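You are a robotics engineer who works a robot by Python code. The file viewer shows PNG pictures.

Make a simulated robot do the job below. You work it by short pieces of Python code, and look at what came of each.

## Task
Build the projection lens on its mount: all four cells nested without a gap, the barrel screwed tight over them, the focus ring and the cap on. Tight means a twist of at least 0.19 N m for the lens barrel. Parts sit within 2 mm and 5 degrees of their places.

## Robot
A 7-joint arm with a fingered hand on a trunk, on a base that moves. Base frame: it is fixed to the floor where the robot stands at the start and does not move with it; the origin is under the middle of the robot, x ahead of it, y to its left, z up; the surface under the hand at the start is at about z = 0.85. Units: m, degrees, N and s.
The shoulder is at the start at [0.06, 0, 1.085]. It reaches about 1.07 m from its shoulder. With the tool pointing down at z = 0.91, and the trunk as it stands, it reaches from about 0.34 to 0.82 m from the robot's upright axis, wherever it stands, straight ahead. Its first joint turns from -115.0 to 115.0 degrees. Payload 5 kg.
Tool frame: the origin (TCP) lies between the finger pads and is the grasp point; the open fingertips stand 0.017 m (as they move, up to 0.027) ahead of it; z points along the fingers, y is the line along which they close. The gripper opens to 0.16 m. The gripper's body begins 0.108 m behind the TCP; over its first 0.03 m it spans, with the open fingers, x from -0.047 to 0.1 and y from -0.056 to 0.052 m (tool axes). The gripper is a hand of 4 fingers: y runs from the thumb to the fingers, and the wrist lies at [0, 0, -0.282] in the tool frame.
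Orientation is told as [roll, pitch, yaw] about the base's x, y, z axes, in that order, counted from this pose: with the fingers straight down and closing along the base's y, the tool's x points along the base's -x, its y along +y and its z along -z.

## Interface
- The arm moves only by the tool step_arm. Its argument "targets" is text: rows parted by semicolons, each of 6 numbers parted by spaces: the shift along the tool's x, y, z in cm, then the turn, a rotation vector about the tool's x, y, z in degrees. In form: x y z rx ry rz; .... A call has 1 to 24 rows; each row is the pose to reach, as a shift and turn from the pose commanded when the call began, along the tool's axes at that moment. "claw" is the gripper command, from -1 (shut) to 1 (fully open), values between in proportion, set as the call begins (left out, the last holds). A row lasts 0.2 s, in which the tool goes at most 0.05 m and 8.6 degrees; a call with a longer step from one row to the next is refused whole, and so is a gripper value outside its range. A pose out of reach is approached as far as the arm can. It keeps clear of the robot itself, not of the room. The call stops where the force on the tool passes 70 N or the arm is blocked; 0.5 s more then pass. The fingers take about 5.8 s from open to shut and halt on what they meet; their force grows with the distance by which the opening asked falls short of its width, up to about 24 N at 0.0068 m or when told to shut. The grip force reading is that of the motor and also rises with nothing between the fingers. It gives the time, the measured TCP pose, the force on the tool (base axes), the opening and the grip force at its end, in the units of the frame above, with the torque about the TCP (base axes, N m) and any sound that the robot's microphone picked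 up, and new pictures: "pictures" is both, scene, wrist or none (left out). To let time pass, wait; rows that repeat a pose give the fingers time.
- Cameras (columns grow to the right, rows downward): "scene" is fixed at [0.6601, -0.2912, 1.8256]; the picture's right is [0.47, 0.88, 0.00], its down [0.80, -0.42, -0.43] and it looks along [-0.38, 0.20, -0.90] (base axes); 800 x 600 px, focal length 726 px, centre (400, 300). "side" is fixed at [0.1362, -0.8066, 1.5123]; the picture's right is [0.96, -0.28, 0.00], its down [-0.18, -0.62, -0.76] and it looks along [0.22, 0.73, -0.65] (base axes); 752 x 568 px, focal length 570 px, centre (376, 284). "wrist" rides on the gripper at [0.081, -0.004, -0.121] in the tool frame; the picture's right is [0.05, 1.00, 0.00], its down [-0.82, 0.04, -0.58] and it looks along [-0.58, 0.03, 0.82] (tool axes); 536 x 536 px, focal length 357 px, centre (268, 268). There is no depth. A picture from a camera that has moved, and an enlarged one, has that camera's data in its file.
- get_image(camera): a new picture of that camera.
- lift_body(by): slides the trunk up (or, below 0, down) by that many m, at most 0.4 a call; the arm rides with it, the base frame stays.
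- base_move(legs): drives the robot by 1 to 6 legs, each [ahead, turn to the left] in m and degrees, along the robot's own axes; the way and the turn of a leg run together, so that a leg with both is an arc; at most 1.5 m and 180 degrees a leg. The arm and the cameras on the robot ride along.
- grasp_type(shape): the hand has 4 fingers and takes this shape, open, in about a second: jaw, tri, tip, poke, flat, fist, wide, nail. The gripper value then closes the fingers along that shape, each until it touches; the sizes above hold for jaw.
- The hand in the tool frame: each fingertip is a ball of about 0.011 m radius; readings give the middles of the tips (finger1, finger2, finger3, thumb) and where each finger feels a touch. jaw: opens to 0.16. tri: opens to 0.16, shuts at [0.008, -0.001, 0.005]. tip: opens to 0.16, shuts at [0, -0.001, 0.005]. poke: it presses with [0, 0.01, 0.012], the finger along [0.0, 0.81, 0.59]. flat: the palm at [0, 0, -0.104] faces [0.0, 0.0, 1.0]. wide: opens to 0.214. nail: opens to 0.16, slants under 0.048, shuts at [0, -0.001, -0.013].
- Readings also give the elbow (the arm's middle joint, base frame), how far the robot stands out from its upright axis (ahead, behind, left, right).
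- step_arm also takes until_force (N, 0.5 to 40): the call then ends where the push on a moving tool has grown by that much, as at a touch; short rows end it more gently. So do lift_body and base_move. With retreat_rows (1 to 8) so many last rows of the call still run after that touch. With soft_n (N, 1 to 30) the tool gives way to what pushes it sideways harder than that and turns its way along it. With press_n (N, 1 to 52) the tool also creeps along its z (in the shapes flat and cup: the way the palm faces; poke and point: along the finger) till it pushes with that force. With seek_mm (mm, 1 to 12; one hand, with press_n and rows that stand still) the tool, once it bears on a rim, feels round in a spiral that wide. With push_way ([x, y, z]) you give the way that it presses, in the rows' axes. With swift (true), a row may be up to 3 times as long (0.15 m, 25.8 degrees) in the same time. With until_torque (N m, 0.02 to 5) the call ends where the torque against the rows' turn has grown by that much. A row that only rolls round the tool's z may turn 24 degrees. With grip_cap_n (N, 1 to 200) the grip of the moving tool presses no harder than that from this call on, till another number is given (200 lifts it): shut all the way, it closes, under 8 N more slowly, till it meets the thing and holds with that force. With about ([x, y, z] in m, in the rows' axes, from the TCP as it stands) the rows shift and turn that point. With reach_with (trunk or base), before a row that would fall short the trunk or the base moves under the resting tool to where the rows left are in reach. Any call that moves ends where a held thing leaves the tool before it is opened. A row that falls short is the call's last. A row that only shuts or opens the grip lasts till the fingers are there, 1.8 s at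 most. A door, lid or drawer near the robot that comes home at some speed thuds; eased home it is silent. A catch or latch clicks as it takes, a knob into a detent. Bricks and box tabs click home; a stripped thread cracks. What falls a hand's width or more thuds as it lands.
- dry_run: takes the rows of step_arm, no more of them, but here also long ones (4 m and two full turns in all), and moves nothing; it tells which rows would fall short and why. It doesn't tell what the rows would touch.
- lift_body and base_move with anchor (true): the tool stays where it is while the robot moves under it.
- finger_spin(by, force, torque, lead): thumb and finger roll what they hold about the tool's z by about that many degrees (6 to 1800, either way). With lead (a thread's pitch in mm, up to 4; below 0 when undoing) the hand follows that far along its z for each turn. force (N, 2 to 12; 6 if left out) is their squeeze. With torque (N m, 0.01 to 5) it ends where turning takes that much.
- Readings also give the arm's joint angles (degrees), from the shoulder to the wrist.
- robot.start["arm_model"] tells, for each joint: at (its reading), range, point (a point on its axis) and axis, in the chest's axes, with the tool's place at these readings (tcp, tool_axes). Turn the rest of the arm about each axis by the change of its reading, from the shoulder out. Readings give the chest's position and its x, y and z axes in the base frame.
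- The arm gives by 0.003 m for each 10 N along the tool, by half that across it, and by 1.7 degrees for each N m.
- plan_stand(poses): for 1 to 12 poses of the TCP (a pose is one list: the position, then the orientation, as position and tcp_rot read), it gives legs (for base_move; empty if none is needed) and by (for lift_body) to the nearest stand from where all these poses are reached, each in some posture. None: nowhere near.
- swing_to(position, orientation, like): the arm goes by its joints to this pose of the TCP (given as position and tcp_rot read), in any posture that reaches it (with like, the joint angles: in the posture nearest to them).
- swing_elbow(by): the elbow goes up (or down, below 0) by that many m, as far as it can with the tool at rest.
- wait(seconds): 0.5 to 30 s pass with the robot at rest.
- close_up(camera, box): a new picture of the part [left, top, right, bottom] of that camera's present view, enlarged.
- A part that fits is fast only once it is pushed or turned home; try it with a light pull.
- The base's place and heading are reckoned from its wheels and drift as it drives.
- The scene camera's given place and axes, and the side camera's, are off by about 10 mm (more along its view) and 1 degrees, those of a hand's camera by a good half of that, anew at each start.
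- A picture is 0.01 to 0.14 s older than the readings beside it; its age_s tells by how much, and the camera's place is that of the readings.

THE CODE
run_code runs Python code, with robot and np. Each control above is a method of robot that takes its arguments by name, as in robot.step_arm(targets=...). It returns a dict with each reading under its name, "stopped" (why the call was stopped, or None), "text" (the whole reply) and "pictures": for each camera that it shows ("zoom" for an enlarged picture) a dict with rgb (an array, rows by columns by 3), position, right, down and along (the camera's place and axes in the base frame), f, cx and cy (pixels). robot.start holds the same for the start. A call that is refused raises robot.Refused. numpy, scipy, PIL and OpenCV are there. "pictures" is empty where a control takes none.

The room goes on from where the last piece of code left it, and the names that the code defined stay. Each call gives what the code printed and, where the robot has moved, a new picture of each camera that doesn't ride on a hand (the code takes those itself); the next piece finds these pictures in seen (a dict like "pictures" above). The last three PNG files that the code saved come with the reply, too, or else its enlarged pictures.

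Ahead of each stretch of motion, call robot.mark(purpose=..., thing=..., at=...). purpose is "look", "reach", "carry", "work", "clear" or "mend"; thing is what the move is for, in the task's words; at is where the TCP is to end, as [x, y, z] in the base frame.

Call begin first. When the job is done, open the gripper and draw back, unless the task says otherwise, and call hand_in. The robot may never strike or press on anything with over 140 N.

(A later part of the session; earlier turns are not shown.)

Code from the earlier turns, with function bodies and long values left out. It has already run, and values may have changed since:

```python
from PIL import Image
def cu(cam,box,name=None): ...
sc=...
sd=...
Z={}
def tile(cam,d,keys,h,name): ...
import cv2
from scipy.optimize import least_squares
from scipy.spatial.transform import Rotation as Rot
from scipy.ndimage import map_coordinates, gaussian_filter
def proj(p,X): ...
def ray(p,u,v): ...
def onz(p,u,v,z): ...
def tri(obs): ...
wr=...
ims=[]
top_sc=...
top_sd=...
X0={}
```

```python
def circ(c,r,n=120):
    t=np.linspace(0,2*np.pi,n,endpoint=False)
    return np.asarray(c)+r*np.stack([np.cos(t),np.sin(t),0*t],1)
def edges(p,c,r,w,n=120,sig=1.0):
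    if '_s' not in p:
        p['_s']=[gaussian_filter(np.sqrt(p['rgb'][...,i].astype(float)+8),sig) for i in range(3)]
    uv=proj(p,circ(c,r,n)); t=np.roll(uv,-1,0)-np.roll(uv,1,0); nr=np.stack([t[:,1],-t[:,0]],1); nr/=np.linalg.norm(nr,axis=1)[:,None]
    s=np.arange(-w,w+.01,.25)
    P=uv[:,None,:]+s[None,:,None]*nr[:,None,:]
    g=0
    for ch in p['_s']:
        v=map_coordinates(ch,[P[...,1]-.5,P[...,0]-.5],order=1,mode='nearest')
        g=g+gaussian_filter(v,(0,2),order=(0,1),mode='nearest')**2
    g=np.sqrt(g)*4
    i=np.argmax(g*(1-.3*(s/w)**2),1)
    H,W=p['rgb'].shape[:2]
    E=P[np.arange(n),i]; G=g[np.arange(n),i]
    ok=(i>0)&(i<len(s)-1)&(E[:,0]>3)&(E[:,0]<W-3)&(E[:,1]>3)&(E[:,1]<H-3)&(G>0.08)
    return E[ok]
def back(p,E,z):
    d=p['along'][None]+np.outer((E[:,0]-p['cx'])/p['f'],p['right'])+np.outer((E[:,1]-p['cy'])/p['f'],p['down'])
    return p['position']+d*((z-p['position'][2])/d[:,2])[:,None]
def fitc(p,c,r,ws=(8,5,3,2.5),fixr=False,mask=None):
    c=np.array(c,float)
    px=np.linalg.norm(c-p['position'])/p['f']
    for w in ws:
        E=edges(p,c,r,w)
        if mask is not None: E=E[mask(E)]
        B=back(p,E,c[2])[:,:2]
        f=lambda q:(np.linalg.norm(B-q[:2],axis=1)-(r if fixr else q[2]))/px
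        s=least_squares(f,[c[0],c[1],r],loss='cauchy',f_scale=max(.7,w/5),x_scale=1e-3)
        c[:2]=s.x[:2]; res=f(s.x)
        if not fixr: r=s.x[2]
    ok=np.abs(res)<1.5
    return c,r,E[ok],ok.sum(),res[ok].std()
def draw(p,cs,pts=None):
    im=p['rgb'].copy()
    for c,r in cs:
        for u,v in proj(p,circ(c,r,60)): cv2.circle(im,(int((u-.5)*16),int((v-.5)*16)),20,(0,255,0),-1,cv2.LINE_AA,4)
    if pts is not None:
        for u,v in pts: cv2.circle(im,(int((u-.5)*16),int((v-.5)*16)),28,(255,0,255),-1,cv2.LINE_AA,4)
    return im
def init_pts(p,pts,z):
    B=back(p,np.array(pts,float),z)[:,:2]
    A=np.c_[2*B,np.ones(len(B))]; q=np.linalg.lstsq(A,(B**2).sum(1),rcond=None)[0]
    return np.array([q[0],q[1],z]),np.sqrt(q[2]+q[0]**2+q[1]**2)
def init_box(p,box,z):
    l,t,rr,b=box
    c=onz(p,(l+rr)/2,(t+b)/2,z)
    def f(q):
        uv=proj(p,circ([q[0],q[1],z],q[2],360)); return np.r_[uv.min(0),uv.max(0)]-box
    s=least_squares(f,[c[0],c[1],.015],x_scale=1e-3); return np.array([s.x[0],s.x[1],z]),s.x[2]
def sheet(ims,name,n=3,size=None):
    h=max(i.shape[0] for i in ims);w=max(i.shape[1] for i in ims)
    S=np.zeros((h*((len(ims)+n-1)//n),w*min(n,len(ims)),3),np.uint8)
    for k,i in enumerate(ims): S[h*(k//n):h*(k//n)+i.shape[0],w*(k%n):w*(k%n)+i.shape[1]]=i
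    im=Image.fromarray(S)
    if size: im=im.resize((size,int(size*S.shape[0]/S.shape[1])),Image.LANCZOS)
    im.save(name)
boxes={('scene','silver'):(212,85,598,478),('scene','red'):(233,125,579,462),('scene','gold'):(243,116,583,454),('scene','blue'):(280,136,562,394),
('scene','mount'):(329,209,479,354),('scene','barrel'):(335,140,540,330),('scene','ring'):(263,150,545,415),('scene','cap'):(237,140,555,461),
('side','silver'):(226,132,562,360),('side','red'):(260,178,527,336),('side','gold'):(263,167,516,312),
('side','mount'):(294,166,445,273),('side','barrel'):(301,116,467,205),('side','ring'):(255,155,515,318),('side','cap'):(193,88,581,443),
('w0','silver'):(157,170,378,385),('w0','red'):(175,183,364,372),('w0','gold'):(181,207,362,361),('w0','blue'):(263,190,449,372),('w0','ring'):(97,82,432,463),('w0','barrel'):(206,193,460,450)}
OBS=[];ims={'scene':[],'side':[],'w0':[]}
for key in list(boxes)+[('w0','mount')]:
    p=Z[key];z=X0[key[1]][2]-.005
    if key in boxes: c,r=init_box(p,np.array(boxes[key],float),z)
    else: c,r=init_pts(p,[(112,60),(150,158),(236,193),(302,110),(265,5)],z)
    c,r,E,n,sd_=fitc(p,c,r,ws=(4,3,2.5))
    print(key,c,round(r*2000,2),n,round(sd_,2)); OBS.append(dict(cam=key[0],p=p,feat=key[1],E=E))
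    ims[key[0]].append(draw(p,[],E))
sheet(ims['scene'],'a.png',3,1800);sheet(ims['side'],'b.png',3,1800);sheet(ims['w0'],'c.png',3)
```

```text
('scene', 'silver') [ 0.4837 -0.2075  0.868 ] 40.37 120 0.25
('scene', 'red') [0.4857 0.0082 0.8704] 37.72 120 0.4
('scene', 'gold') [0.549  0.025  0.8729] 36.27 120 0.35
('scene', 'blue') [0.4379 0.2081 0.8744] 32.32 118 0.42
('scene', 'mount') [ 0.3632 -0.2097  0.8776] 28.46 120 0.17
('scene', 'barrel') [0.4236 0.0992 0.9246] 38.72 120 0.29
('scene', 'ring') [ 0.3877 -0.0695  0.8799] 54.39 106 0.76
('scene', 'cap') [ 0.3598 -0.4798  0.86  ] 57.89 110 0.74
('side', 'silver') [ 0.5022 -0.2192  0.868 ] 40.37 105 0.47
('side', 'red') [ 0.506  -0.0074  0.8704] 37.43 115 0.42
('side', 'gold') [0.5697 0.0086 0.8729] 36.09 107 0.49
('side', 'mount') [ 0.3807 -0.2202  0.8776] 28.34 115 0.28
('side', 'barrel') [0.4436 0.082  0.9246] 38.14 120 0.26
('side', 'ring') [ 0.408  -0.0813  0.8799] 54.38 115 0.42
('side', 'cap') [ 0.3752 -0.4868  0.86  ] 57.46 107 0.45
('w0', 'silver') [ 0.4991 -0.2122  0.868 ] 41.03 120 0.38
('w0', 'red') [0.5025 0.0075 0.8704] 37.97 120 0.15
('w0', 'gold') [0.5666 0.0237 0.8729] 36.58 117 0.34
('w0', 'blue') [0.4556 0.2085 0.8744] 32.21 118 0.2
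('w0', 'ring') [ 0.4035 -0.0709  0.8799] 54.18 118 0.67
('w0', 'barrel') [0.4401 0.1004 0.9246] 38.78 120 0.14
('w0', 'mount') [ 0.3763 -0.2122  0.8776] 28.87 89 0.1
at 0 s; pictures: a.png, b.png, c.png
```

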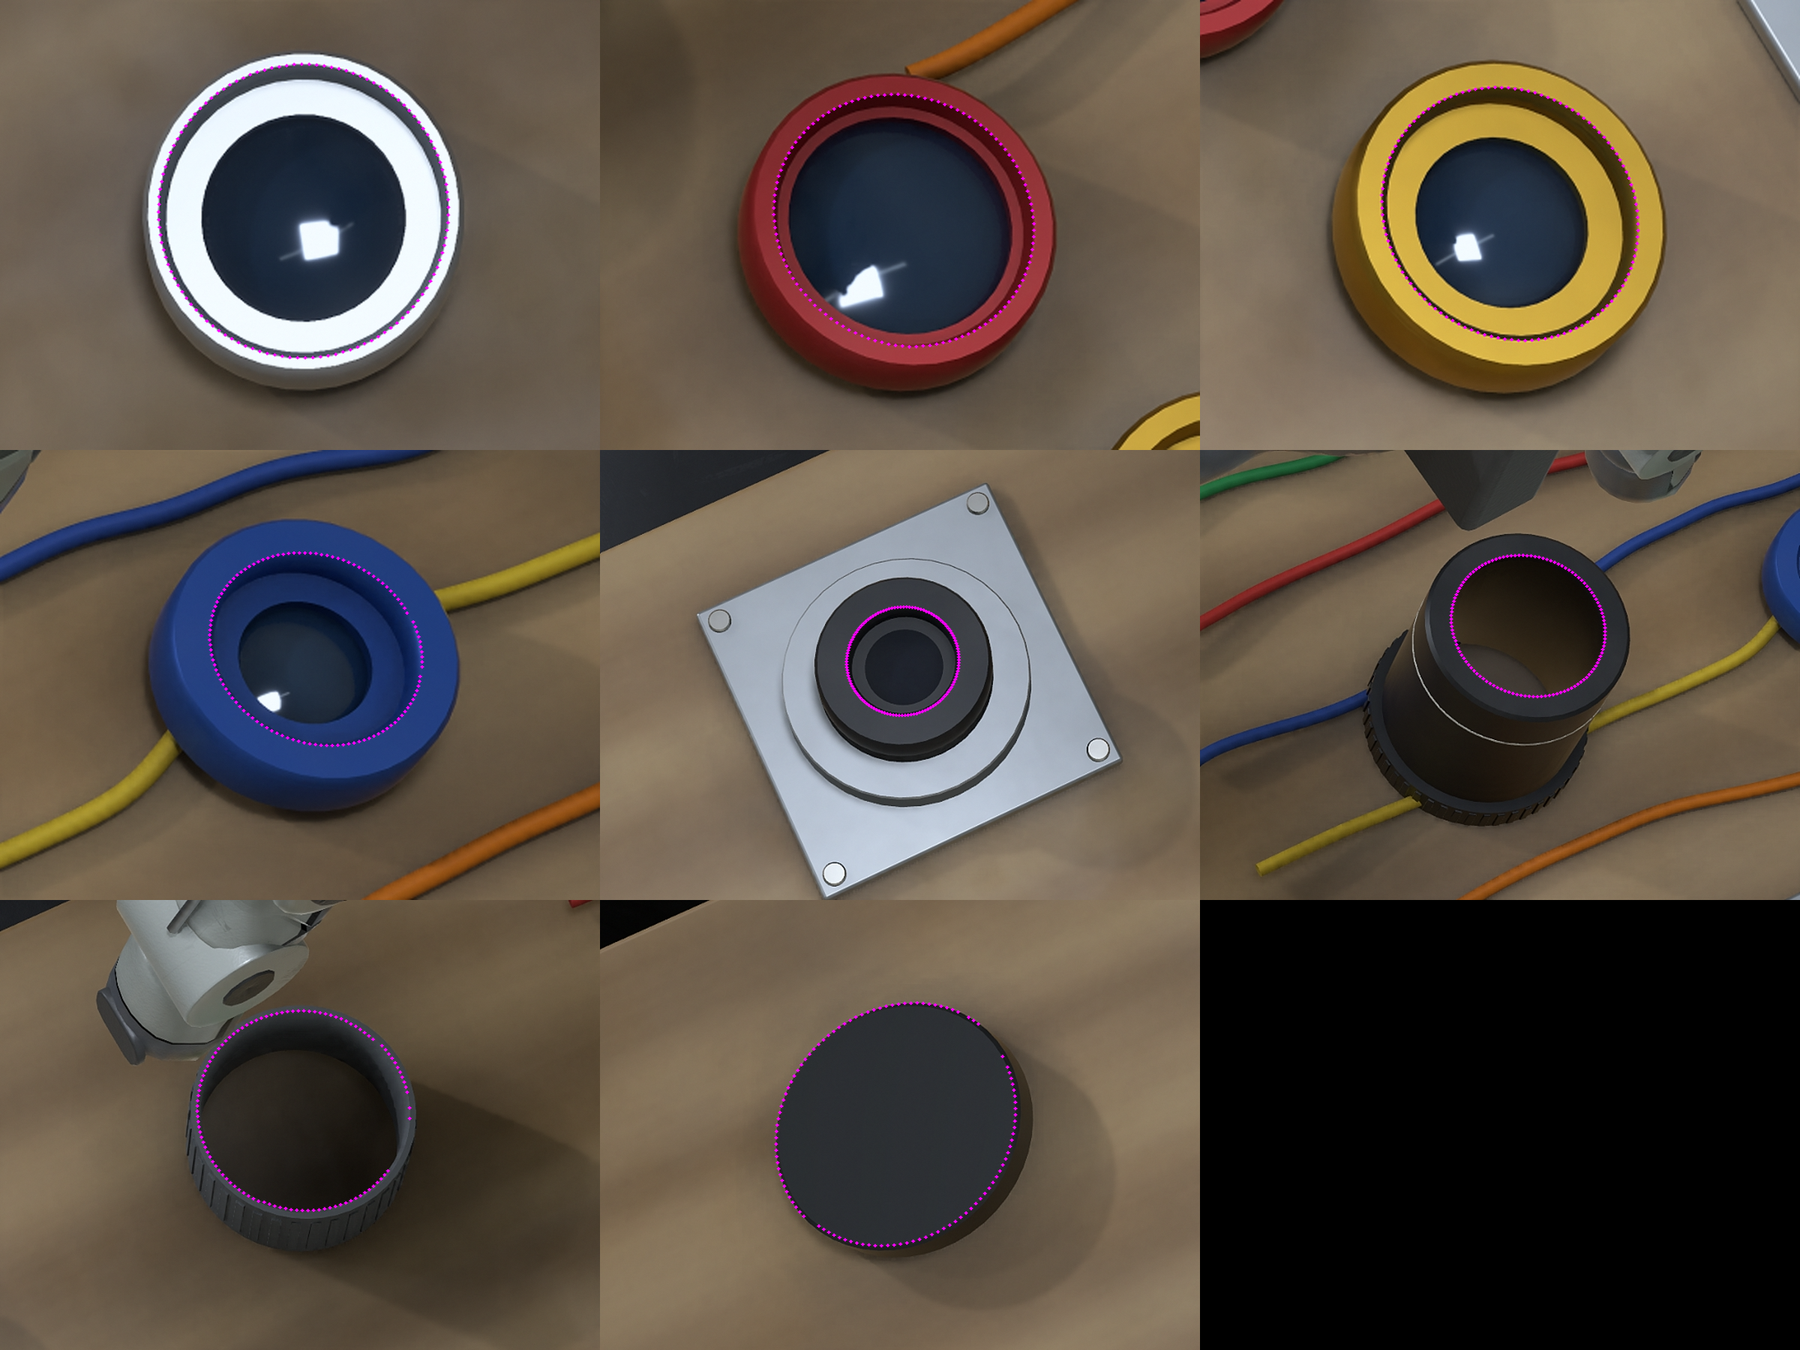

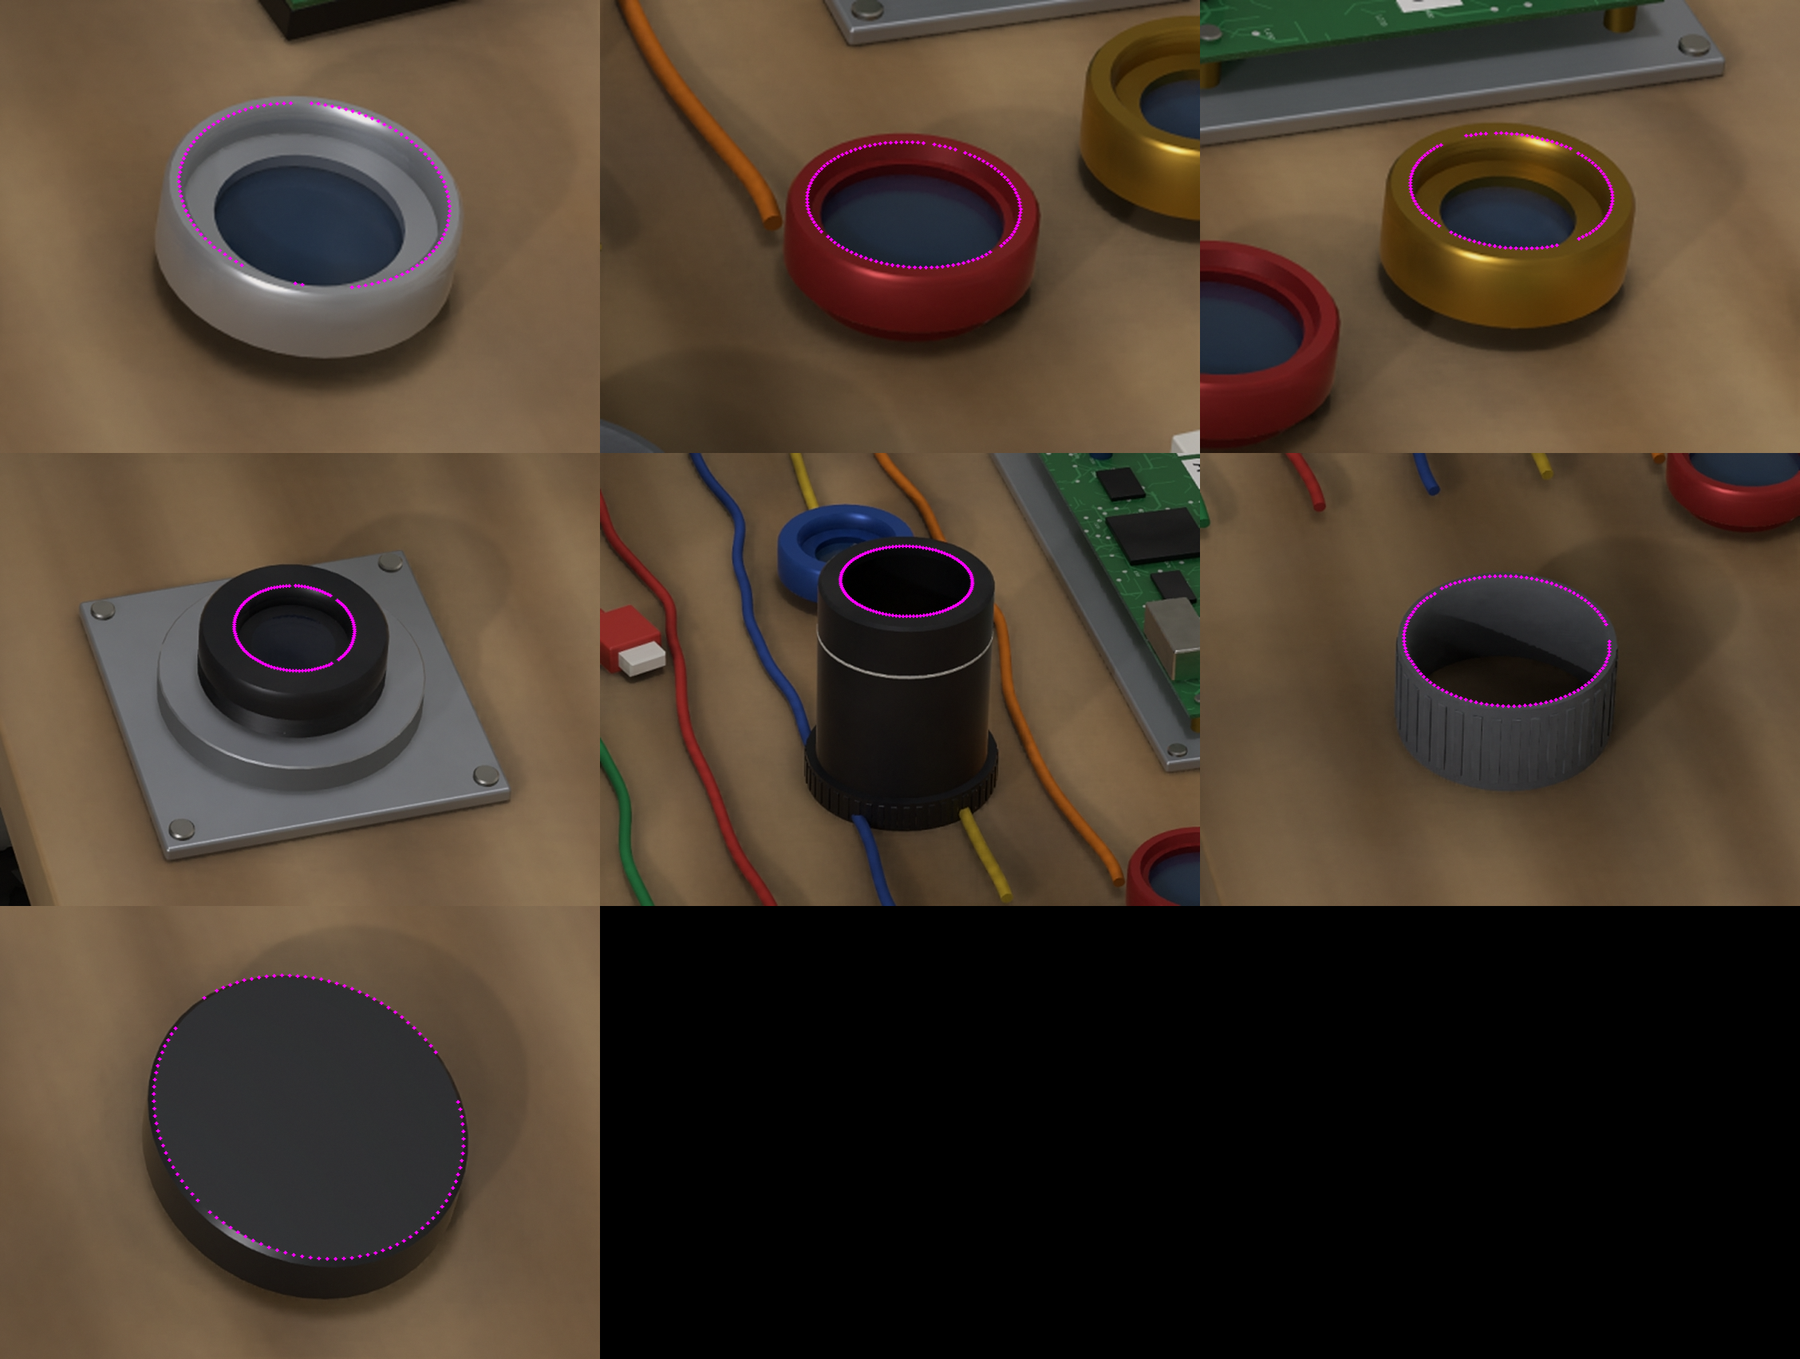

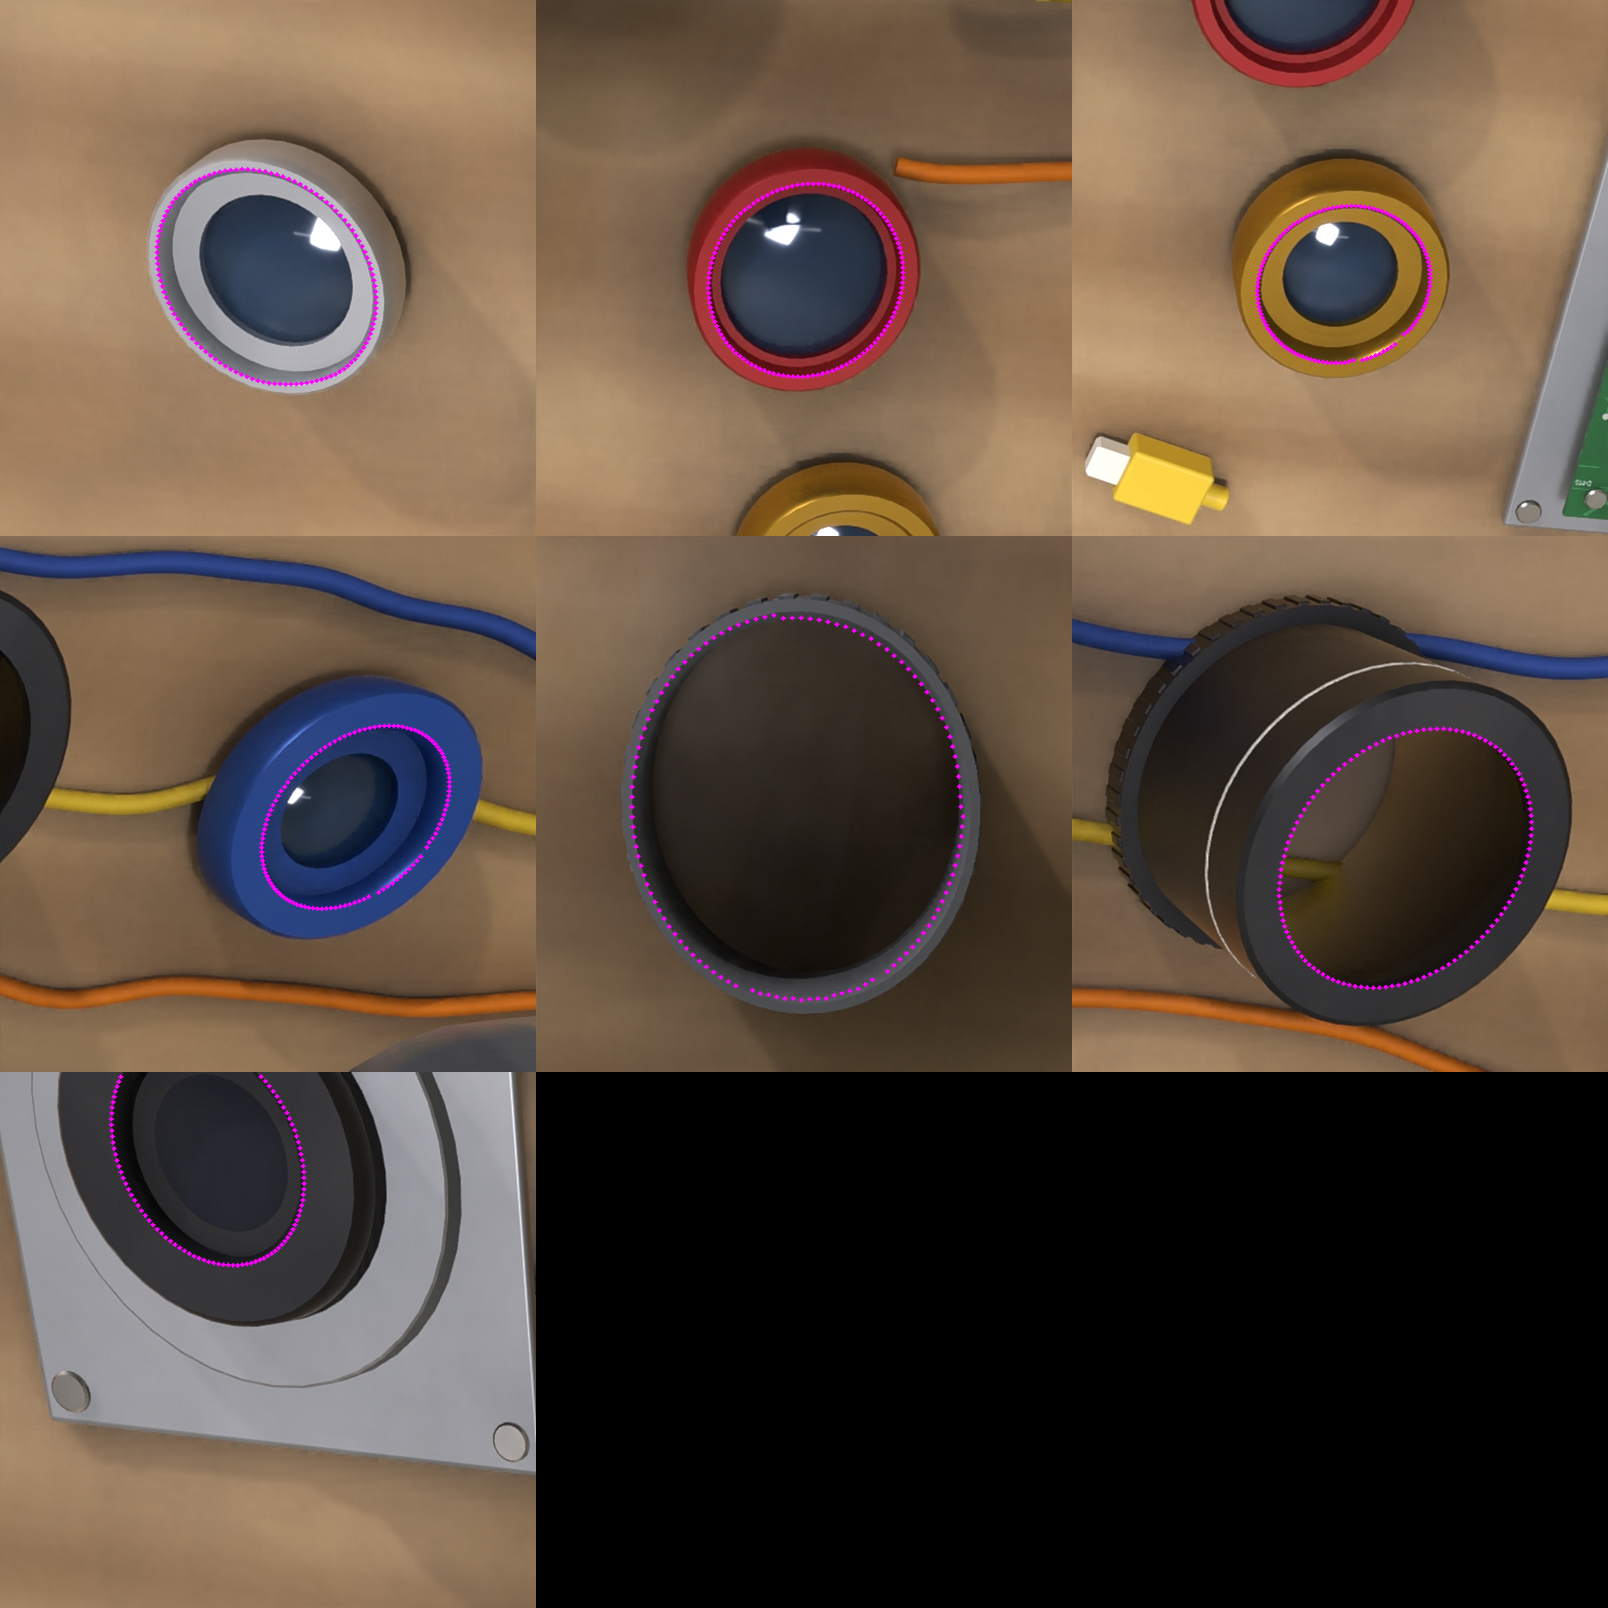

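```python
CAM={'scene':np.zeros(6),'side':np.zeros(6),'wrist':np.zeros(6)}
VIEW={}
FE={k:np.r_[X0[k]-[0,0,.005],r/2000] for k,r in dict(silver=40.4,red=37.7,gold=36.3,blue=32.3,mount=28.4,barrel=38.6,ring=54.4,cap=57.5).items()}
def cor(p,cam,q=None,dv=None):
    if q is None: q=CAM['wrist' if cam[0]=='w' else cam]; dv=VIEW.get(cam)
    R=np.stack([p['right'],p['down'],p['along']],1)
    u,_,vt=np.linalg.svd(R);R=u@vt
    pos=p['position']+R@q[:3]; R=R@Rot.from_rotvec(q[3:6]).as_matrix()
    if dv is not None: pos=pos+dv[:3]; R=Rot.from_rotvec(dv[3:]).as_matrix()@R
    o=dict(p);o.update(position=pos,right=R[:,0],down=R[:,1],along=R[:,2]);return o
def BA(verbose=True,extra=None,vs=(.0003,.0006)):
    fk=sorted({o['feat'] for o in OBS}); vk=sorted({o['cam'] for o in OBS if o['cam'][0]=='w'})
    x0=np.concatenate([CAM[k] for k in CAM]+[VIEW.get(k,np.zeros(6)) for k in vk]+[FE[k] for k in fk])
    def un(x):
        C={k:x[6*i:6*i+6] for i,k in enumerate(CAM)};V={k:x[18+6*i:24+6*i] for i,k in enumerate(vk)};o=18+6*len(vk)
        return C,V,{k:x[o+4*i:o+4*i+4] for i,k in enumerate(fk)}
    def f(x,det=False):
        C,V,F=un(x);R=[]
        for o in OBS:
            p=cor(o['p'],o['cam'],C['wrist' if o['cam'][0]=='w' else o['cam']],V.get(o['cam']));q=F[o['feat']]
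            E=o['E'][::3];B=back(p,E,q[2])[:,:2]
            e=np.linalg.norm(B-q[:2],axis=1)-q[3]
            if det and np.sqrt((e**2).mean())>det: print(o['cam'],o['feat'],round(np.sqrt((e**2).mean())*1e3,3))
            R.append(e/o.get('s',.0001)*np.sqrt(6/len(e)))
        for k in C:
            s=.6 if k=='wrist' else 1
            R.append(C[k]/(s*np.array([.007,.007,.012,.011,.011,.011])))
        for k in V: R.append(V[k]/np.array([vs[0]]*3+[vs[1]]*3))
        if extra: R.append(np.array(extra(C,V,F)))
        return np.concatenate(R)
    s=least_squares(f,x0,x_scale=1e-3,method='lm')
    C,V,F=un(s.x);CAM.update(C);VIEW.update(V);FE.update(F)
    sg=np.sqrt(np.diag(np.linalg.inv(s.jac.T@s.jac)));Cs,Vs,Fs=un(sg)
    if verbose:
        f(s.x,.00012);print('cost',s.cost)
        for k in C: print(k,(C[k][:3]*1e3).round(1),np.degrees(C[k][3:]).round(2),'+-',(Cs[k][:3]*1e3).round(1),np.degrees(Cs[k][3:]).round(2))
        for k in V: print(k,(V[k][:3]*1e3).round(2),np.degrees(V[k][3:]).round(3))
        for k in F: print(k,(F[k]*1e3).round(2),(Fs[k]*1e3).round(2))
for o in OBS:
    if o['feat'] in('cap','ring'): o['s']=.0003
# screws
scr={'s1':[(('scene','mount'),(159,227),14.5),(('side','mount'),(228,470),14)],
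's2':[(('scene','mount'),(504,70),14.5),(('side','mount'),(129,195),14)],
's3':[(('scene','mount'),(664,399),14.5),(('side','mount'),(489,135),14),(('w0','mount'),(510,370),16)],
's4':[(('scene','mount'),(312,565),14.5),(('side','mount'),(609,403),14),(('w0','mount'),(68,319),17)]}
# the side picture sees the plate from another corner: match screws by place
for k,v in scr.items():
    print(k,[onz(Z[a],*b,.855)[:2] for a,b,_ in v])
BA()
```

```text
s1 [array([ 0.3239, -0.2452]), array([ 0.3424, -0.2532])]
s2 [array([ 0.3264, -0.1711]), array([ 0.3465, -0.1796])]
s3 [array([ 0.4007, -0.174 ]), array([ 0.4203, -0.1838]), array([ 0.4156, -0.1771])]
s4 [array([ 0.3981, -0.2479]), array([ 0.4161, -0.2575]), array([ 0.4118, -0.2526])]
cost 913.3828310612772
scene [  0.   64.  392.6] [-0.03 -0.01  0.01] +- [7.  6.8 6. ] [0.63 0.63 0.63]
side [ 0.  30.5 75.6] [-0.01 -0.    0.  ] +- [7.  6.1 8.5] [0.63 0.63 0.63]
wrist [  -0.    39.1 -162.3] [ 0. -0. -0.] +- [4.2 4.1 5.7] [0.38 0.38 0.38]
w0 [ 0.   -0.    0.35] [-0.  0.  0.]
barrel [ 244.96 -418.55 1439.45  363.69] [10.09  5.71  4.85  4.96]
blue [ 659.14  175.04 1439.31  423.18] [452.35 649.71   4.97 737.35]
cap [ 645.36 -732.28 1441.29  500.27] [1083.62  844.08    5.83 1015.87]
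gold [ 245.14 -418.64 1439.53  363.91] [10.07  5.69  4.88  4.96]
mount [ 242.89 -417.9  1439.43  364.21] [10.11  5.63  4.93  4.99]
red [ 244.71 -418.53 1439.54  363.95] [10.08  5.68  4.88  4.95]
ring [ 243.74 -418.22 1439.51  364.04] [10.11  5.75  5.2   5.08]
silver [ 243.53 -418.08 1439.52  364.25] [10.08  5.63  4.87  4.96]
at 0 s; pictures: none, as the robot has not moved
```

```python
CAM={'scene':np.zeros(6),'side':np.zeros(6),'wrist':np.zeros(6)}
VIEW={}
FE={k:np.r_[X0[k]-[0,0,.005],r/2000] for k,r in dict(silver=40.4,red=37.7,gold=36.3,blue=32.3,mount=28.4,barrel=38.6,ring=54.4,cap=57.5).items()}
for k,v in scr.items():
    for a,b,_ in v:
        c,r,E,n,s_=fitc(Z[a],onz(Z[a],*b,.855),.0028,ws=(4,3,2.5))
        OBS.append(dict(cam=a[0],p=Z[a],feat=k,E=E,s=.00025,pt=True)); FE[k]=np.r_[c,r]
def alg(B):
    m=B.mean(0);B=B-m
    A=np.c_[2*B,np.ones(len(B))]; q=np.linalg.solve(A.T@A,A.T@(B**2).sum(1)); r=np.sqrt(q[2]+q[0]**2+q[1]**2)
    return q[:2]+m,r,np.linalg.norm(B-q[:2],axis=1)-r
def BA(verbose=True,extra=None,vs=(.0003,.0006),show=None):
    fk=sorted({o['feat'] for o in OBS}); vk=sorted({o['cam'] for o in OBS if o['cam'][0]=='w'})
    x=np.concatenate([CAM[k] for k in CAM]+[VIEW.get(k,np.zeros(6)) for k in vk]+[FE[k] for k in fk])
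    ci={k:np.arange(6*i,6*i+6) for i,k in enumerate(CAM)};vi={k:np.arange(18+6*i,24+6*i) for i,k in enumerate(vk)};o_=18+6*len(vk)
    fi={k:np.arange(o_+4*i,o_+4*i+4) for i,k in enumerate(fk)}
    un=lambda x:({k:x[i] for k,i in ci.items()},{k:x[i] for k,i in vi.items()},{k:x[i] for k,i in fi.items()})
    def ro(o,x):
        w=o['cam'][0]=='w'
        p=cor(o['p'],o['cam'],x[ci['wrist' if w else o['cam']]],x[vi[o['cam']]] if w else None);q=x[fi[o['feat']]]
        c0=q[:3]
        if 'tool' in o:
            c0=o['tool'][0]+o['tool'][1]@q[:3]
            if w: p=cor(o['p'],o['cam'],x[ci['wrist']],None)
        c,r,e=alg(back(p,o['E'],c0[2])[:,:2]);s=o.get('s',.0001)
        if o.get('pt'): return np.r_[(c-c0[:2])/s,(r-q[3])/.001]
        return np.r_[(c-c0[:2])/s,(r-q[3])/s,e/s*np.sqrt(6/len(e))]
    def rp(x):
        C,V,F=un(x);R=[]
        for k in C: R.append(C[k]/((.6 if k=='wrist' else 1)*np.array([.007,.007,.012,.011,.011,.011])))
        for k in V: R.append(V[k]/np.array([vs[0]]*3+[vs[1]]*3))
        if extra: R.append(np.array(extra(C,V,F)))
        return np.concatenate(R)
    for it in range(6):
        H=np.zeros((len(x),len(x)));g=np.zeros(len(x));cost=0
        for o in OBS+[None]:
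            if o is None: fn=rp;idx=np.arange(len(x))
            else:
                fn=lambda x:ro(o,x)
                idx=np.r_[ci['wrist'],vi[o['cam']],fi[o['feat']]] if o['cam'][0]=='w' else np.r_[ci[o['cam']],fi[o['feat']]]
            r0=fn(x);J=np.zeros((len(r0),len(idx)))
            for j,i in enumerate(idx):
                y=x.copy();y[i]+=1e-6;J[:,j]=(fn(y)-r0)/1e-6
            wt=1 if o is None or it<3 else 1/(1+(r0@r0)/25)
            H[np.ix_(idx,idx)]+=wt*J.T@J;g[idx]+=wt*J.T@r0;cost+=r0@r0
        x=x-np.linalg.solve(H,g)
    C,V,F=un(x);CAM.update(C);VIEW.update(V);FE.update(F)
    Cs,Vs,Fs=un(np.sqrt(np.diag(np.linalg.inv(H))))
    if verbose:
        print('cost',cost)
        for o in OBS:
            r0=ro(o,x)
            if r0@r0>9: print('  ',o['cam'],o['feat'],r0[:3].round(1),round(r0@r0,1))
        for k in C: print(k,(C[k][:3]*1e3).round(1),np.degrees(C[k][3:]).round(2),'+-',(Cs[k][:3]*1e3).round(1),np.degrees(Cs[k][3:]).round(2))
        for k in V: print(k,(V[k][:3]*1e3).round(2),np.degrees(V[k][3:]).round(3))
        for k in F:
            if show is None or k in show: print(k,(F[k]*1e3).round(2),(Fs[k]*1e3).round(2))
BA()
```

```text
cost 37.14079575268293
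scene [ 0.8 -1.6 -6.5] [-0.76  0.43  0.62] +- [4.  4.4 7.8] [0.17 0.18 0.24]
side [ 0.7 -3.8  5.7] [ 0.24 -0.41 -0.23] +- [4.4 4.9 8.2] [0.1  0.21 0.19]
wrist [-1.6 -1.5  2.5] [-0.19  0.19  0.05] +- [3.7 3.5 4.8] [0.13 0.19 0.22]
w0 [-0.   -0.01 -0.01] [ 0.002 -0.001  0.001]
barrel [441.04  99.57 923.69  19.33] [4.32 4.85 6.53 0.23]
blue [457.16 209.24 871.51  16.18] [4.63 5.85 7.08 0.2 ]
cap [ 372.44 -479.27  867.87   28.6 ] [3.88 4.93 6.96 0.39]
gold [566.51  23.16 874.22  18.15] [4.76 4.39 6.95 0.22]
mount [ 377.99 -209.98  880.46   14.19] [3.83 3.6  6.84 0.17]
red [503.     6.99 871.35  18.85] [4.41 4.25 6.96 0.22]
ring [404.5  -70.56 882.91  27.02] [3.99 3.82 6.84 0.36]
s1 [ 339.37 -245.05  859.71    3.09] [3.83 3.69 7.04 0.71]
s2 [ 342.78 -171.35  859.89    2.99] [3.87 3.63 7.04 0.71]
s3 [ 416.58 -174.95  859.67    2.76] [3.92 3.61 7.03 0.58]
s4 [ 413.01 -248.75  859.74    2.8 ] [3.88 3.68 7.02 0.58]
silver [ 498.53 -209.39  872.31   20.14] [4.16 3.64 6.91 0.24]
at 0 s; pictures: none, as the robot has not moved
```

```python
def rad_sil(p,c,u,v):
    d=ray(p,u,v);n=np.array([-d[1],d[0]]);n/=np.linalg.norm(n)
    return abs((c[:2]-p['position'][:2])@n)
def z_on(p,c,r,u,v,far=False):
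    d=ray(p,u,v);o=p['position'];a=d[:2]@d[:2];b=2*d[:2]@(o[:2]-c[:2]);cc=((o[:2]-c[:2])**2).sum()-r*r
    t=(-b+(1 if far else -1)*np.sqrt(b*b-4*a*cc))/(2*a);return o[2]+t*d[2]
for k,l,r_,bot in [('silver',(195,300),(579,275),(400,449)),('red',(231,300),(550,280),(390,416)),('gold',(226,320),(545,280),(388,410)),('ring',(246,290),(522,290),(385,424)),('barrel',(272,290),(490,290),(380,282)),('barrel',(256,385),(499,385),(378,474)),('cap',(180,280),(585,300),(400,492)),('mount',(249,230),(487,230),(368,356)),('mount',(198,280),(533,280),(366,393)),('mount',(198,280),(533,280),(366,418))]:
    p=cor(Z['side',k],'side');c=FE[k][:3]
    a,b=rad_sil(p,c,*l),rad_sil(p,c,*r_)
    print(k,round(a*1e3,2),round(b*1e3,2),'top',round(c[2]*1e3,1),'z',round(z_on(p,c,(a+b)/2,*bot)*1e3,1))
p=cor(Z['side','red'],'side');print('red spigot',z_on(p,FE['red'],.0185,390,428))
p=cor(Z['side','barrel'],'side');print('flange top',z_on(p,FE['barrel'],.0295,378,444))
for k,box in [('silver',(221,105,588,471)),('gold',(249,137,564,449)),('mount',(337,222,472,352))]:
    p=cor(Z['scene',k],'scene')
    for dz in (.004,.005,.006):
        c,r=init_box(p,np.array(box,float),FE[k][2]-dz);c,r,*_=fitc(p,c,r,ws=(2.5,2));print(k,dz,(c[:2]-FE[k][:2])*1e3,r*2e3)
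cu('side',[360,0,520,160],'a.png');cu('scene',[390,220,630,400],'b.png');cu('scene',[560,240,720,400],'c.png');
```

```text
silver 22.21 22.03 top 872.3 z 859.6
red 22.27 22.22 top 871.3 z 859.8
gold 21.98 22.68 top 874.2 z 859.9
ring 29.07 29.46 top 882.9 z 855.3
barrel 25.85 25.99 top 923.7 z 906.9
barrel 29.47 29.21 top 923.7 z 855.0
cap 28.74 28.35 top 867.9 z 853.9
mount 22.41 22.17 top 880.5 z 866.8
mount 31.7 31.62 top 880.5 z 866.8
mount 31.7 31.62 top 880.5 z 860.1
red spigot 0.854883280557715
flange top 0.8637893646086348
silver 0.004 [-0.052   0.0301] 37.877769369166394
silver 0.005 [-0.2213  0.115 ] 37.9170694970099
silver 0.006 [-0.3906  0.1998] 37.956369624650925
gold 0.004 [ 0.002  -0.0723] 33.69095573447846
gold 0.005 [-0.097   0.2544] 33.72598122497918
gold 0.006 [-0.1959  0.5812] 33.76100673918134
mount 0.004 [-0.1684  0.0221] 25.55815337328679
mount 0.005 [-0.4655  0.1071] 25.58489728860587
mount 0.006 [-0.7625  0.1921] 25.61164122433817
at 0 s; pictures: a.png, b.png, c.png
```

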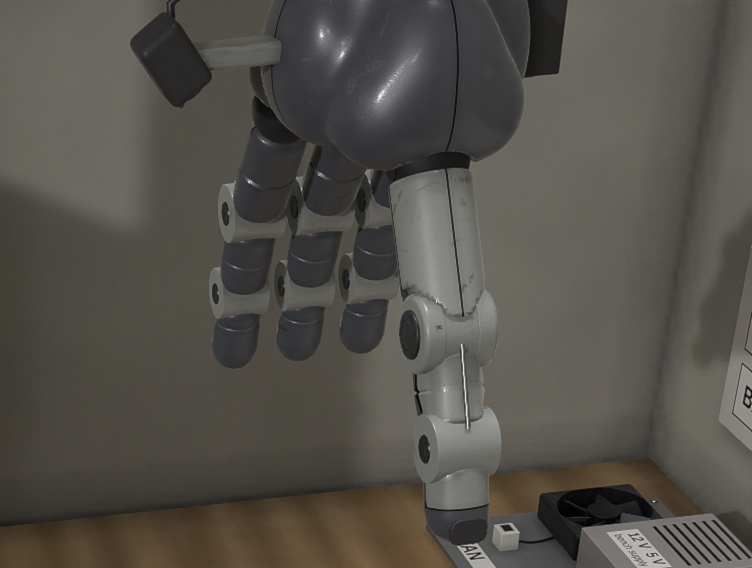

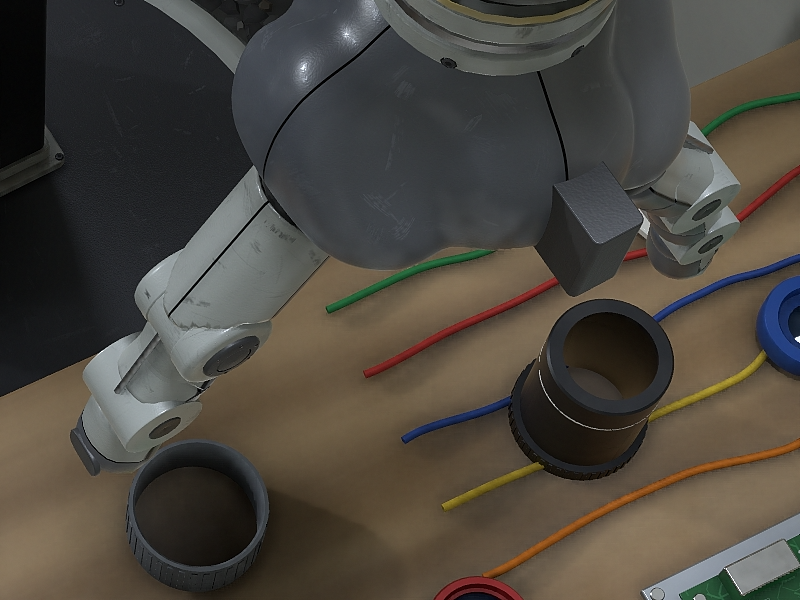

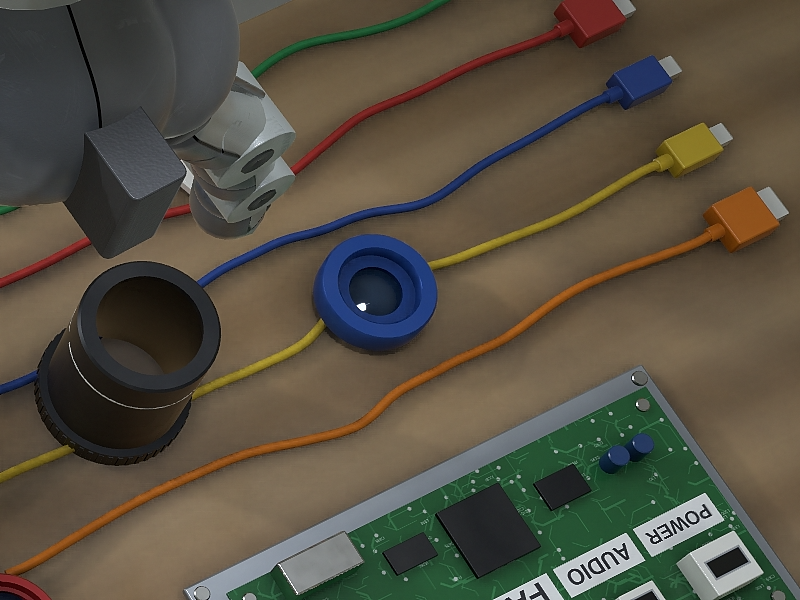

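```python
from math import comb
R0=np.diag([-1.,1,-1])
def Rt(rpy): return Rot.from_euler('xyz',rpy,degrees=True).as_matrix()@R0
def Ry(yaw): return Rt([0,0,yaw])
S=dict(p=np.array(robot.start['position'],float),R=Ry(0),last=robot.start)
def claw(w): return float(np.clip(w/.08-1,-1,1))
def rows_of(poses):
    out=[]
    for p,R in poses:
        d=S['R'].T@(p-S['p'])*100;rv=Rot.from_matrix(S['R'].T@R).as_rotvec(degrees=True)
        out.append(' '.join('%.4f'%v for v in np.r_[d,rv]))
    return '; '.join(out)
def brief(r,keys=('time_s','position','tcp_rot','contact_force','moment','gripper_width','grasp_force','fingertips','joint angles','stopped')):
    skip=('elbow','trunk travel','robot x','stands out','chest','shape')
    print('\n'.join(l for l in r['text'].split('\n') if not l.startswith(skip)),'| stopped:',r['stopped']);print()
def run(poses,quiet=False,**kw):
    r=robot.step_arm(targets=rows_of(poses),**kw);S['last']=r
    S['p'],S['R']=np.array(poses[-1][0],float),poses[-1][1]
    if r['stopped'] or 'press_n' in kw or 'soft_n' in kw:
        S['p']=np.array(r['position'],float);print('(resynced)')
    if not quiet or r['stopped']: brief(r)
    return r
def bez(ctrl,R1=None,n=None,v=.035,rs=(0,1)):
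    P=np.array([S['p']]+[np.array(c,float) for c in ctrl]);k=len(P)-1
    t=np.linspace(0,1,400);C=sum(comb(k,i)*((1-t)**(k-i)*t**i)[:,None]*P[i] for i in range(k+1))
    L=np.r_[0,np.cumsum(np.linalg.norm(np.diff(C,axis=0),axis=1))]
    if R1 is None: R1=S['R']
    rv=Rot.from_matrix(S['R'].T@R1).as_rotvec()
    if n is None: n=int(max(2,np.ceil(1.5*L[-1]/v),np.ceil(1.5*np.degrees(np.linalg.norm(rv))/8/(rs[1]-rs[0]))))
    out=[]
    for i in range(1,n+1):
        u=i/n;s=3*u*u-2*u**3
        p=np.array([np.interp(s*L[-1],L,C[:,j]) for j in range(3)]) if L[-1]>1e-9 else P[-1]
        out.append((p,S['R']@Rot.from_rotvec(rv*np.clip((s-rs[0])/(rs[1]-rs[0]),0,1)).as_matrix()))
    return out
b=FE['blue'];R1=Ry(20)
tp=np.r_[b[:2],0.955]-R1@[.008,0,0]
robot.mark(purpose='reach',thing='blue cell',at=[tp[0],tp[1],0.882])
r=robot.grasp_type(shape='tri');brief(r)
path=bez([[tp[0],tp[1]-.01,1.12],tp],R1,n=16)
print(robot.dry_run(targets=rows_of(path))['text'])
r=run(path,claw=claw(.068),pictures='wrist')
Image.fromarray(r['pictures']['wrist']['rgb']).save('a.png')
```

```text
time_s: 0.9
position: [0.4505, -0.055, 1.1619]
tcp_rot: [0.0, 0.0, 0.0]
contact_force: [0.0, -0.1, -0.1]
moment: [-0.01, -0.01, -0.02]
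gripper_width: 0.1598
grasp_force: 0.0
fingertips: [[0.0303, 0.0907, 0.0071], [0.0005, 0.09, 0.0066], [-0.0295, 0.117, -0.0086], [0.0002, -0.0931, 0.0045]]
joint angles: [-1.7, -5.9, -8.9, 106.0, -29.8, 95.6, -125.8] | stopped: None

every row is in reach
fingertips at the last pose, as now bent (base frame): [[0.406, 0.287, 0.948], [0.434, 0.297, 0.948], [0.453, 0.334, 0.964], [0.497, 0.125, 0.951]]
time_s: 4.5
position: [0.4626, 0.2118, 0.9551]
tcp_rot: [-0.1, 0.1, 20.1]
contact_force: [0.0, 1.1, -0.3]
moment: [0.04, -0.03, -0.03]
gripper_width: 0.0681
grasp_force: 0.0
fingertips: [[0.0304, 0.0449, 0.0061], [-0.0002, 0.0447, 0.0066], [-0.0301, 0.1253, -0.015], [0.0002, -0.0459, 0.0039]]
joint angles: [-18.7, 13.2, 10.2, 116.0, -19.1, 59.8, -95.7]
joints allow a turn about the tool's z of: [280.0, -80.0] | stopped: None
at 4 s; pictures: scene, side, a.png
```

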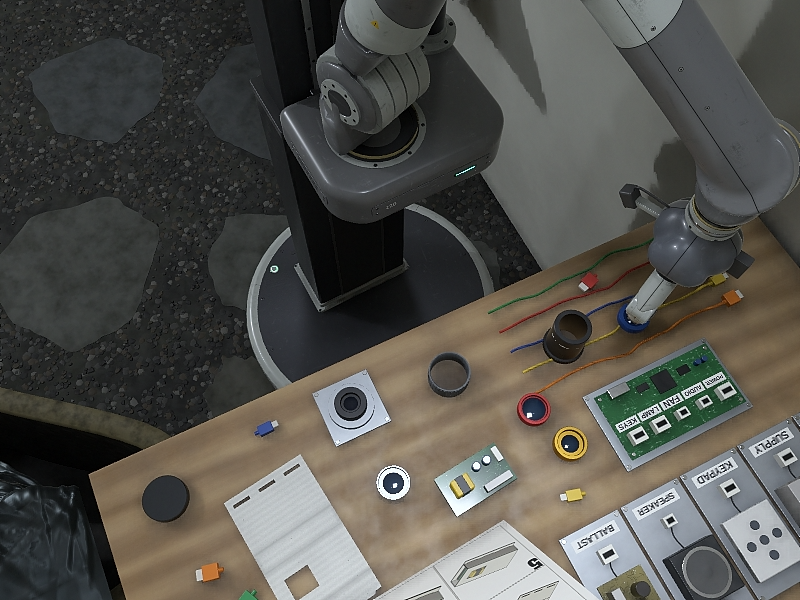

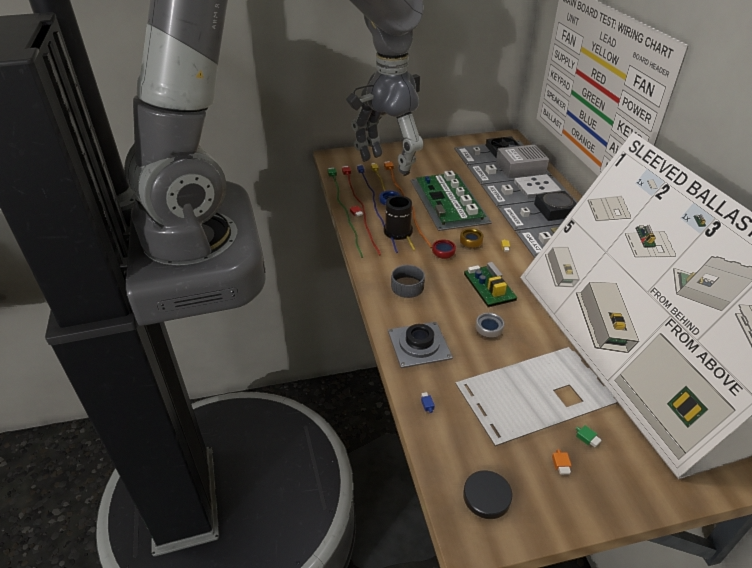

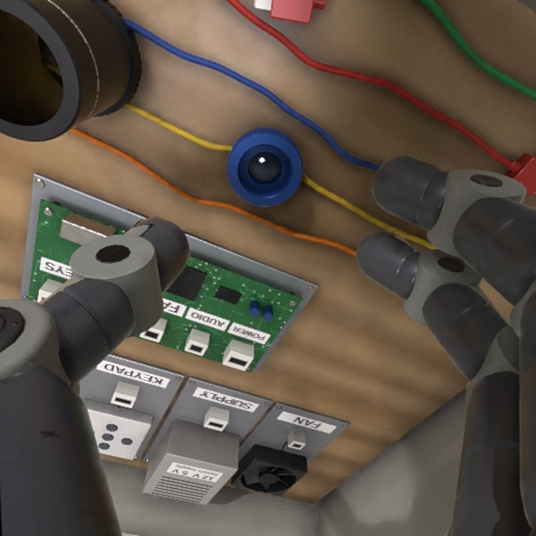

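```python
print(S['p'],r['text'])
def shot(cam,tag,X,rad,minbox=None):
    full=robot.get_image(camera=cam)['pictures'][cam] if cam=='wrist' and FULL.get('tag')!=tag else (FULL['p'] if cam=='wrist' else robot.start['pictures'][cam])
    if cam=='wrist': FULL.update(tag=tag,p=full)
    pc=cor(full,tag);H,W=full['rgb'].shape[:2]
    if (X-pc['position'])@pc['along']<.03: return None
    uv=proj(pc,circ(X,rad));c=(uv.min(0)+uv.max(0))/2
    ins=((uv[:,0]>2)&(uv[:,0]<W-2)&(uv[:,1]>2)&(uv[:,1]<H-2)).mean()
    if ins<.4: return None
    h=max((uv.max(0)-uv.min(0)).max()/2,H/12);h=min(h,H/2);w=h*W/H
    c=np.clip(c,[w,h],[W-w,H-h])
    return cu(cam,[c[0]-w,c[1]-h,c[0]+w,c[1]+h])
FULL={}
def search(p,c,r,rng=.006,dr=(1,)):
    if '_g' not in p:
        s=[np.sqrt(p['rgb'][...,i].astype(float)+8) for i in range(3)]
        p['_g']=([gaussian_filter(a,2,order=(0,1)) for a in s],[gaussian_filter(a,2,order=(1,0)) for a in s])
    px=np.linalg.norm(c-p['position'])/p['f'];m=int(rng/px/2)+1
    best=(-1,)
    for k in dr:
        uv=proj(p,circ(c,r*k,48));t=np.roll(uv,-1,0)-np.roll(uv,1,0); nr=np.stack([t[:,1],-t[:,0]],1); nr/=np.linalg.norm(nr,axis=1)[:,None]
        g=np.arange(-m,m+1)*2.;D=np.stack(np.meshgrid(g,g),-1).reshape(-1,2)
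        P=uv[None]+D[:,None];co=[P[...,1]-.5,P[...,0]-.5]
        G=np.sqrt(sum((map_coordinates(gx,co,order=1)*nr[:,0]+map_coordinates(gy,co,order=1)*nr[:,1])**2 for gx,gy in zip(*p['_g'])))
        s=np.sqrt(np.minimum(G,.6)).mean(1);i=np.argmax(s)
        if s[i]>best[0]: best=(s[i],D[i],k)
    u=proj(p,c)[0]+best[1]
    return onz(p,*u,c[2]),r*best[2]
def look(cam,tag,feats,rng=.004,dr=(1,),name=None):
    out=[];ims=[]
    for k in feats:
        q=FE[k];p=shot(cam,tag,q[:3],q[3]*1.15+rng)
        if p is None: continue
        pc=cor(p,tag)
        try:
            c,r=search(pc,q[:3],q[3],rng,dr);c,r,E,n,s_=fitc(pc,c,r,ws=(5,3,2.5))
        except Exception as e: print(k,'fail',e);continue
        print(tag,k,'d',((c-q[:3])[:2]*1e3).round(2),'r',round(r*1e3,2),round(q[3]*1e3,2),'n',n,round(s_,2))
        o=dict(cam=tag,p={a:b for a,b in p.items() if a!='rgb'},feat=k,E=E,n=n)
        if q[3]<.005: o.update(s=.00025,pt=True)
        if k in('cap','ring'): o['s']=.0003
        out.append(o);im=draw(p,[],E);cv2.putText(im,k,(5,25),0,.8,(255,255,0),2);ims.append(im)
    if name and ims: sheet(ims,name,3 if len(ims)<7 else 4,min(1500,500*len(ims)))
    return out
ps=cor(robot.start['pictures']['scene'],'scene')
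FE['b1']=np.r_[onz(ps,587.3,398.2,.8598),.0028];FE['b2']=np.r_[onz(ps,704,341,.8598),.0028];FE['b3']=np.r_[onz(ps,629.3,467.2,.8598),.0028]
o1=look('scene','scene',['b1','b2','b3'],name='a.png')
o2=look('side','side',['b1','b2','b3'],name='b.png')
o3=look('wrist','w1',['blue','barrel','b1','b2'],rng=.007,dr=(.96,.98,1,1.02,1.04),name='c.png')
```

```text
[0.4647 0.212  0.955 ] time_s: 4.5
position: [0.4626, 0.2118, 0.9551]
tcp_rot: [-0.1, 0.1, 20.1]
contact_force: [0.0, 1.1, -0.3]
moment: [0.04, -0.03, -0.03]
gripper_width: 0.0681
grasp_force: 0.0
shape: tri
fingertips: [[0.0304, 0.0449, 0.0061], [-0.0002, 0.0447, 0.0066], [-0.0301, 0.1253, -0.015], [0.0002, -0.0459, 0.0039]]
joint angles: [-18.7, 13.2, 10.2, 116.0, -19.1, 59.8, -95.7]
elbow: [0.1775, 0.0467, 1.4525]
joints allow a turn about the tool's z of: [280.0, -80.0]
trunk travel left (down, up): [-0.694, 0.296]
robot x, y, heading: [0.0021, -0.0011, -0.1]
stands out: [0.523, 0.302, 0.357, 0.345]
chest position: [-0.0007, 0.0003, 1.0836]
chest axes: [[1.0, 0.0, 0.0001], [0.0, 1.0, -0.0001], [-0.0001, 0.0001, 1.0]]
scene b1 d [-0.06  0.12] r 2.88 2.8 n 119 0.51
scene b2 d [-0.29  0.81] r 2.97 2.8 n 106 0.7
scene b3 d [-0.22  0.55] r 2.87 2.8 n 120 0.52
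side b1 d [-3.82 -5.11] r 2.4 2.8 n 100 0.76
side b2 d [-1.66 -2.85] r 2.12 2.8 n 99 0.68
side b3 d [-0.47 -0.93] r 3.63 2.8 n 107 0.64
w1 blue d [ 0.91 -0.64] r 16.1 16.18 n 119 0.26
w1 barrel d [ 1.01 -0.26] r 19.23 19.33 n 65 0.1
w1 b1 d [0.8 0. ] r 3.02 2.8 n 119 0.38
w1 b2 d [ 0.06 -0.65] r 3.0 2.8 n 101 0.59
at 4 s; pictures: a.png, b.png, c.png
```

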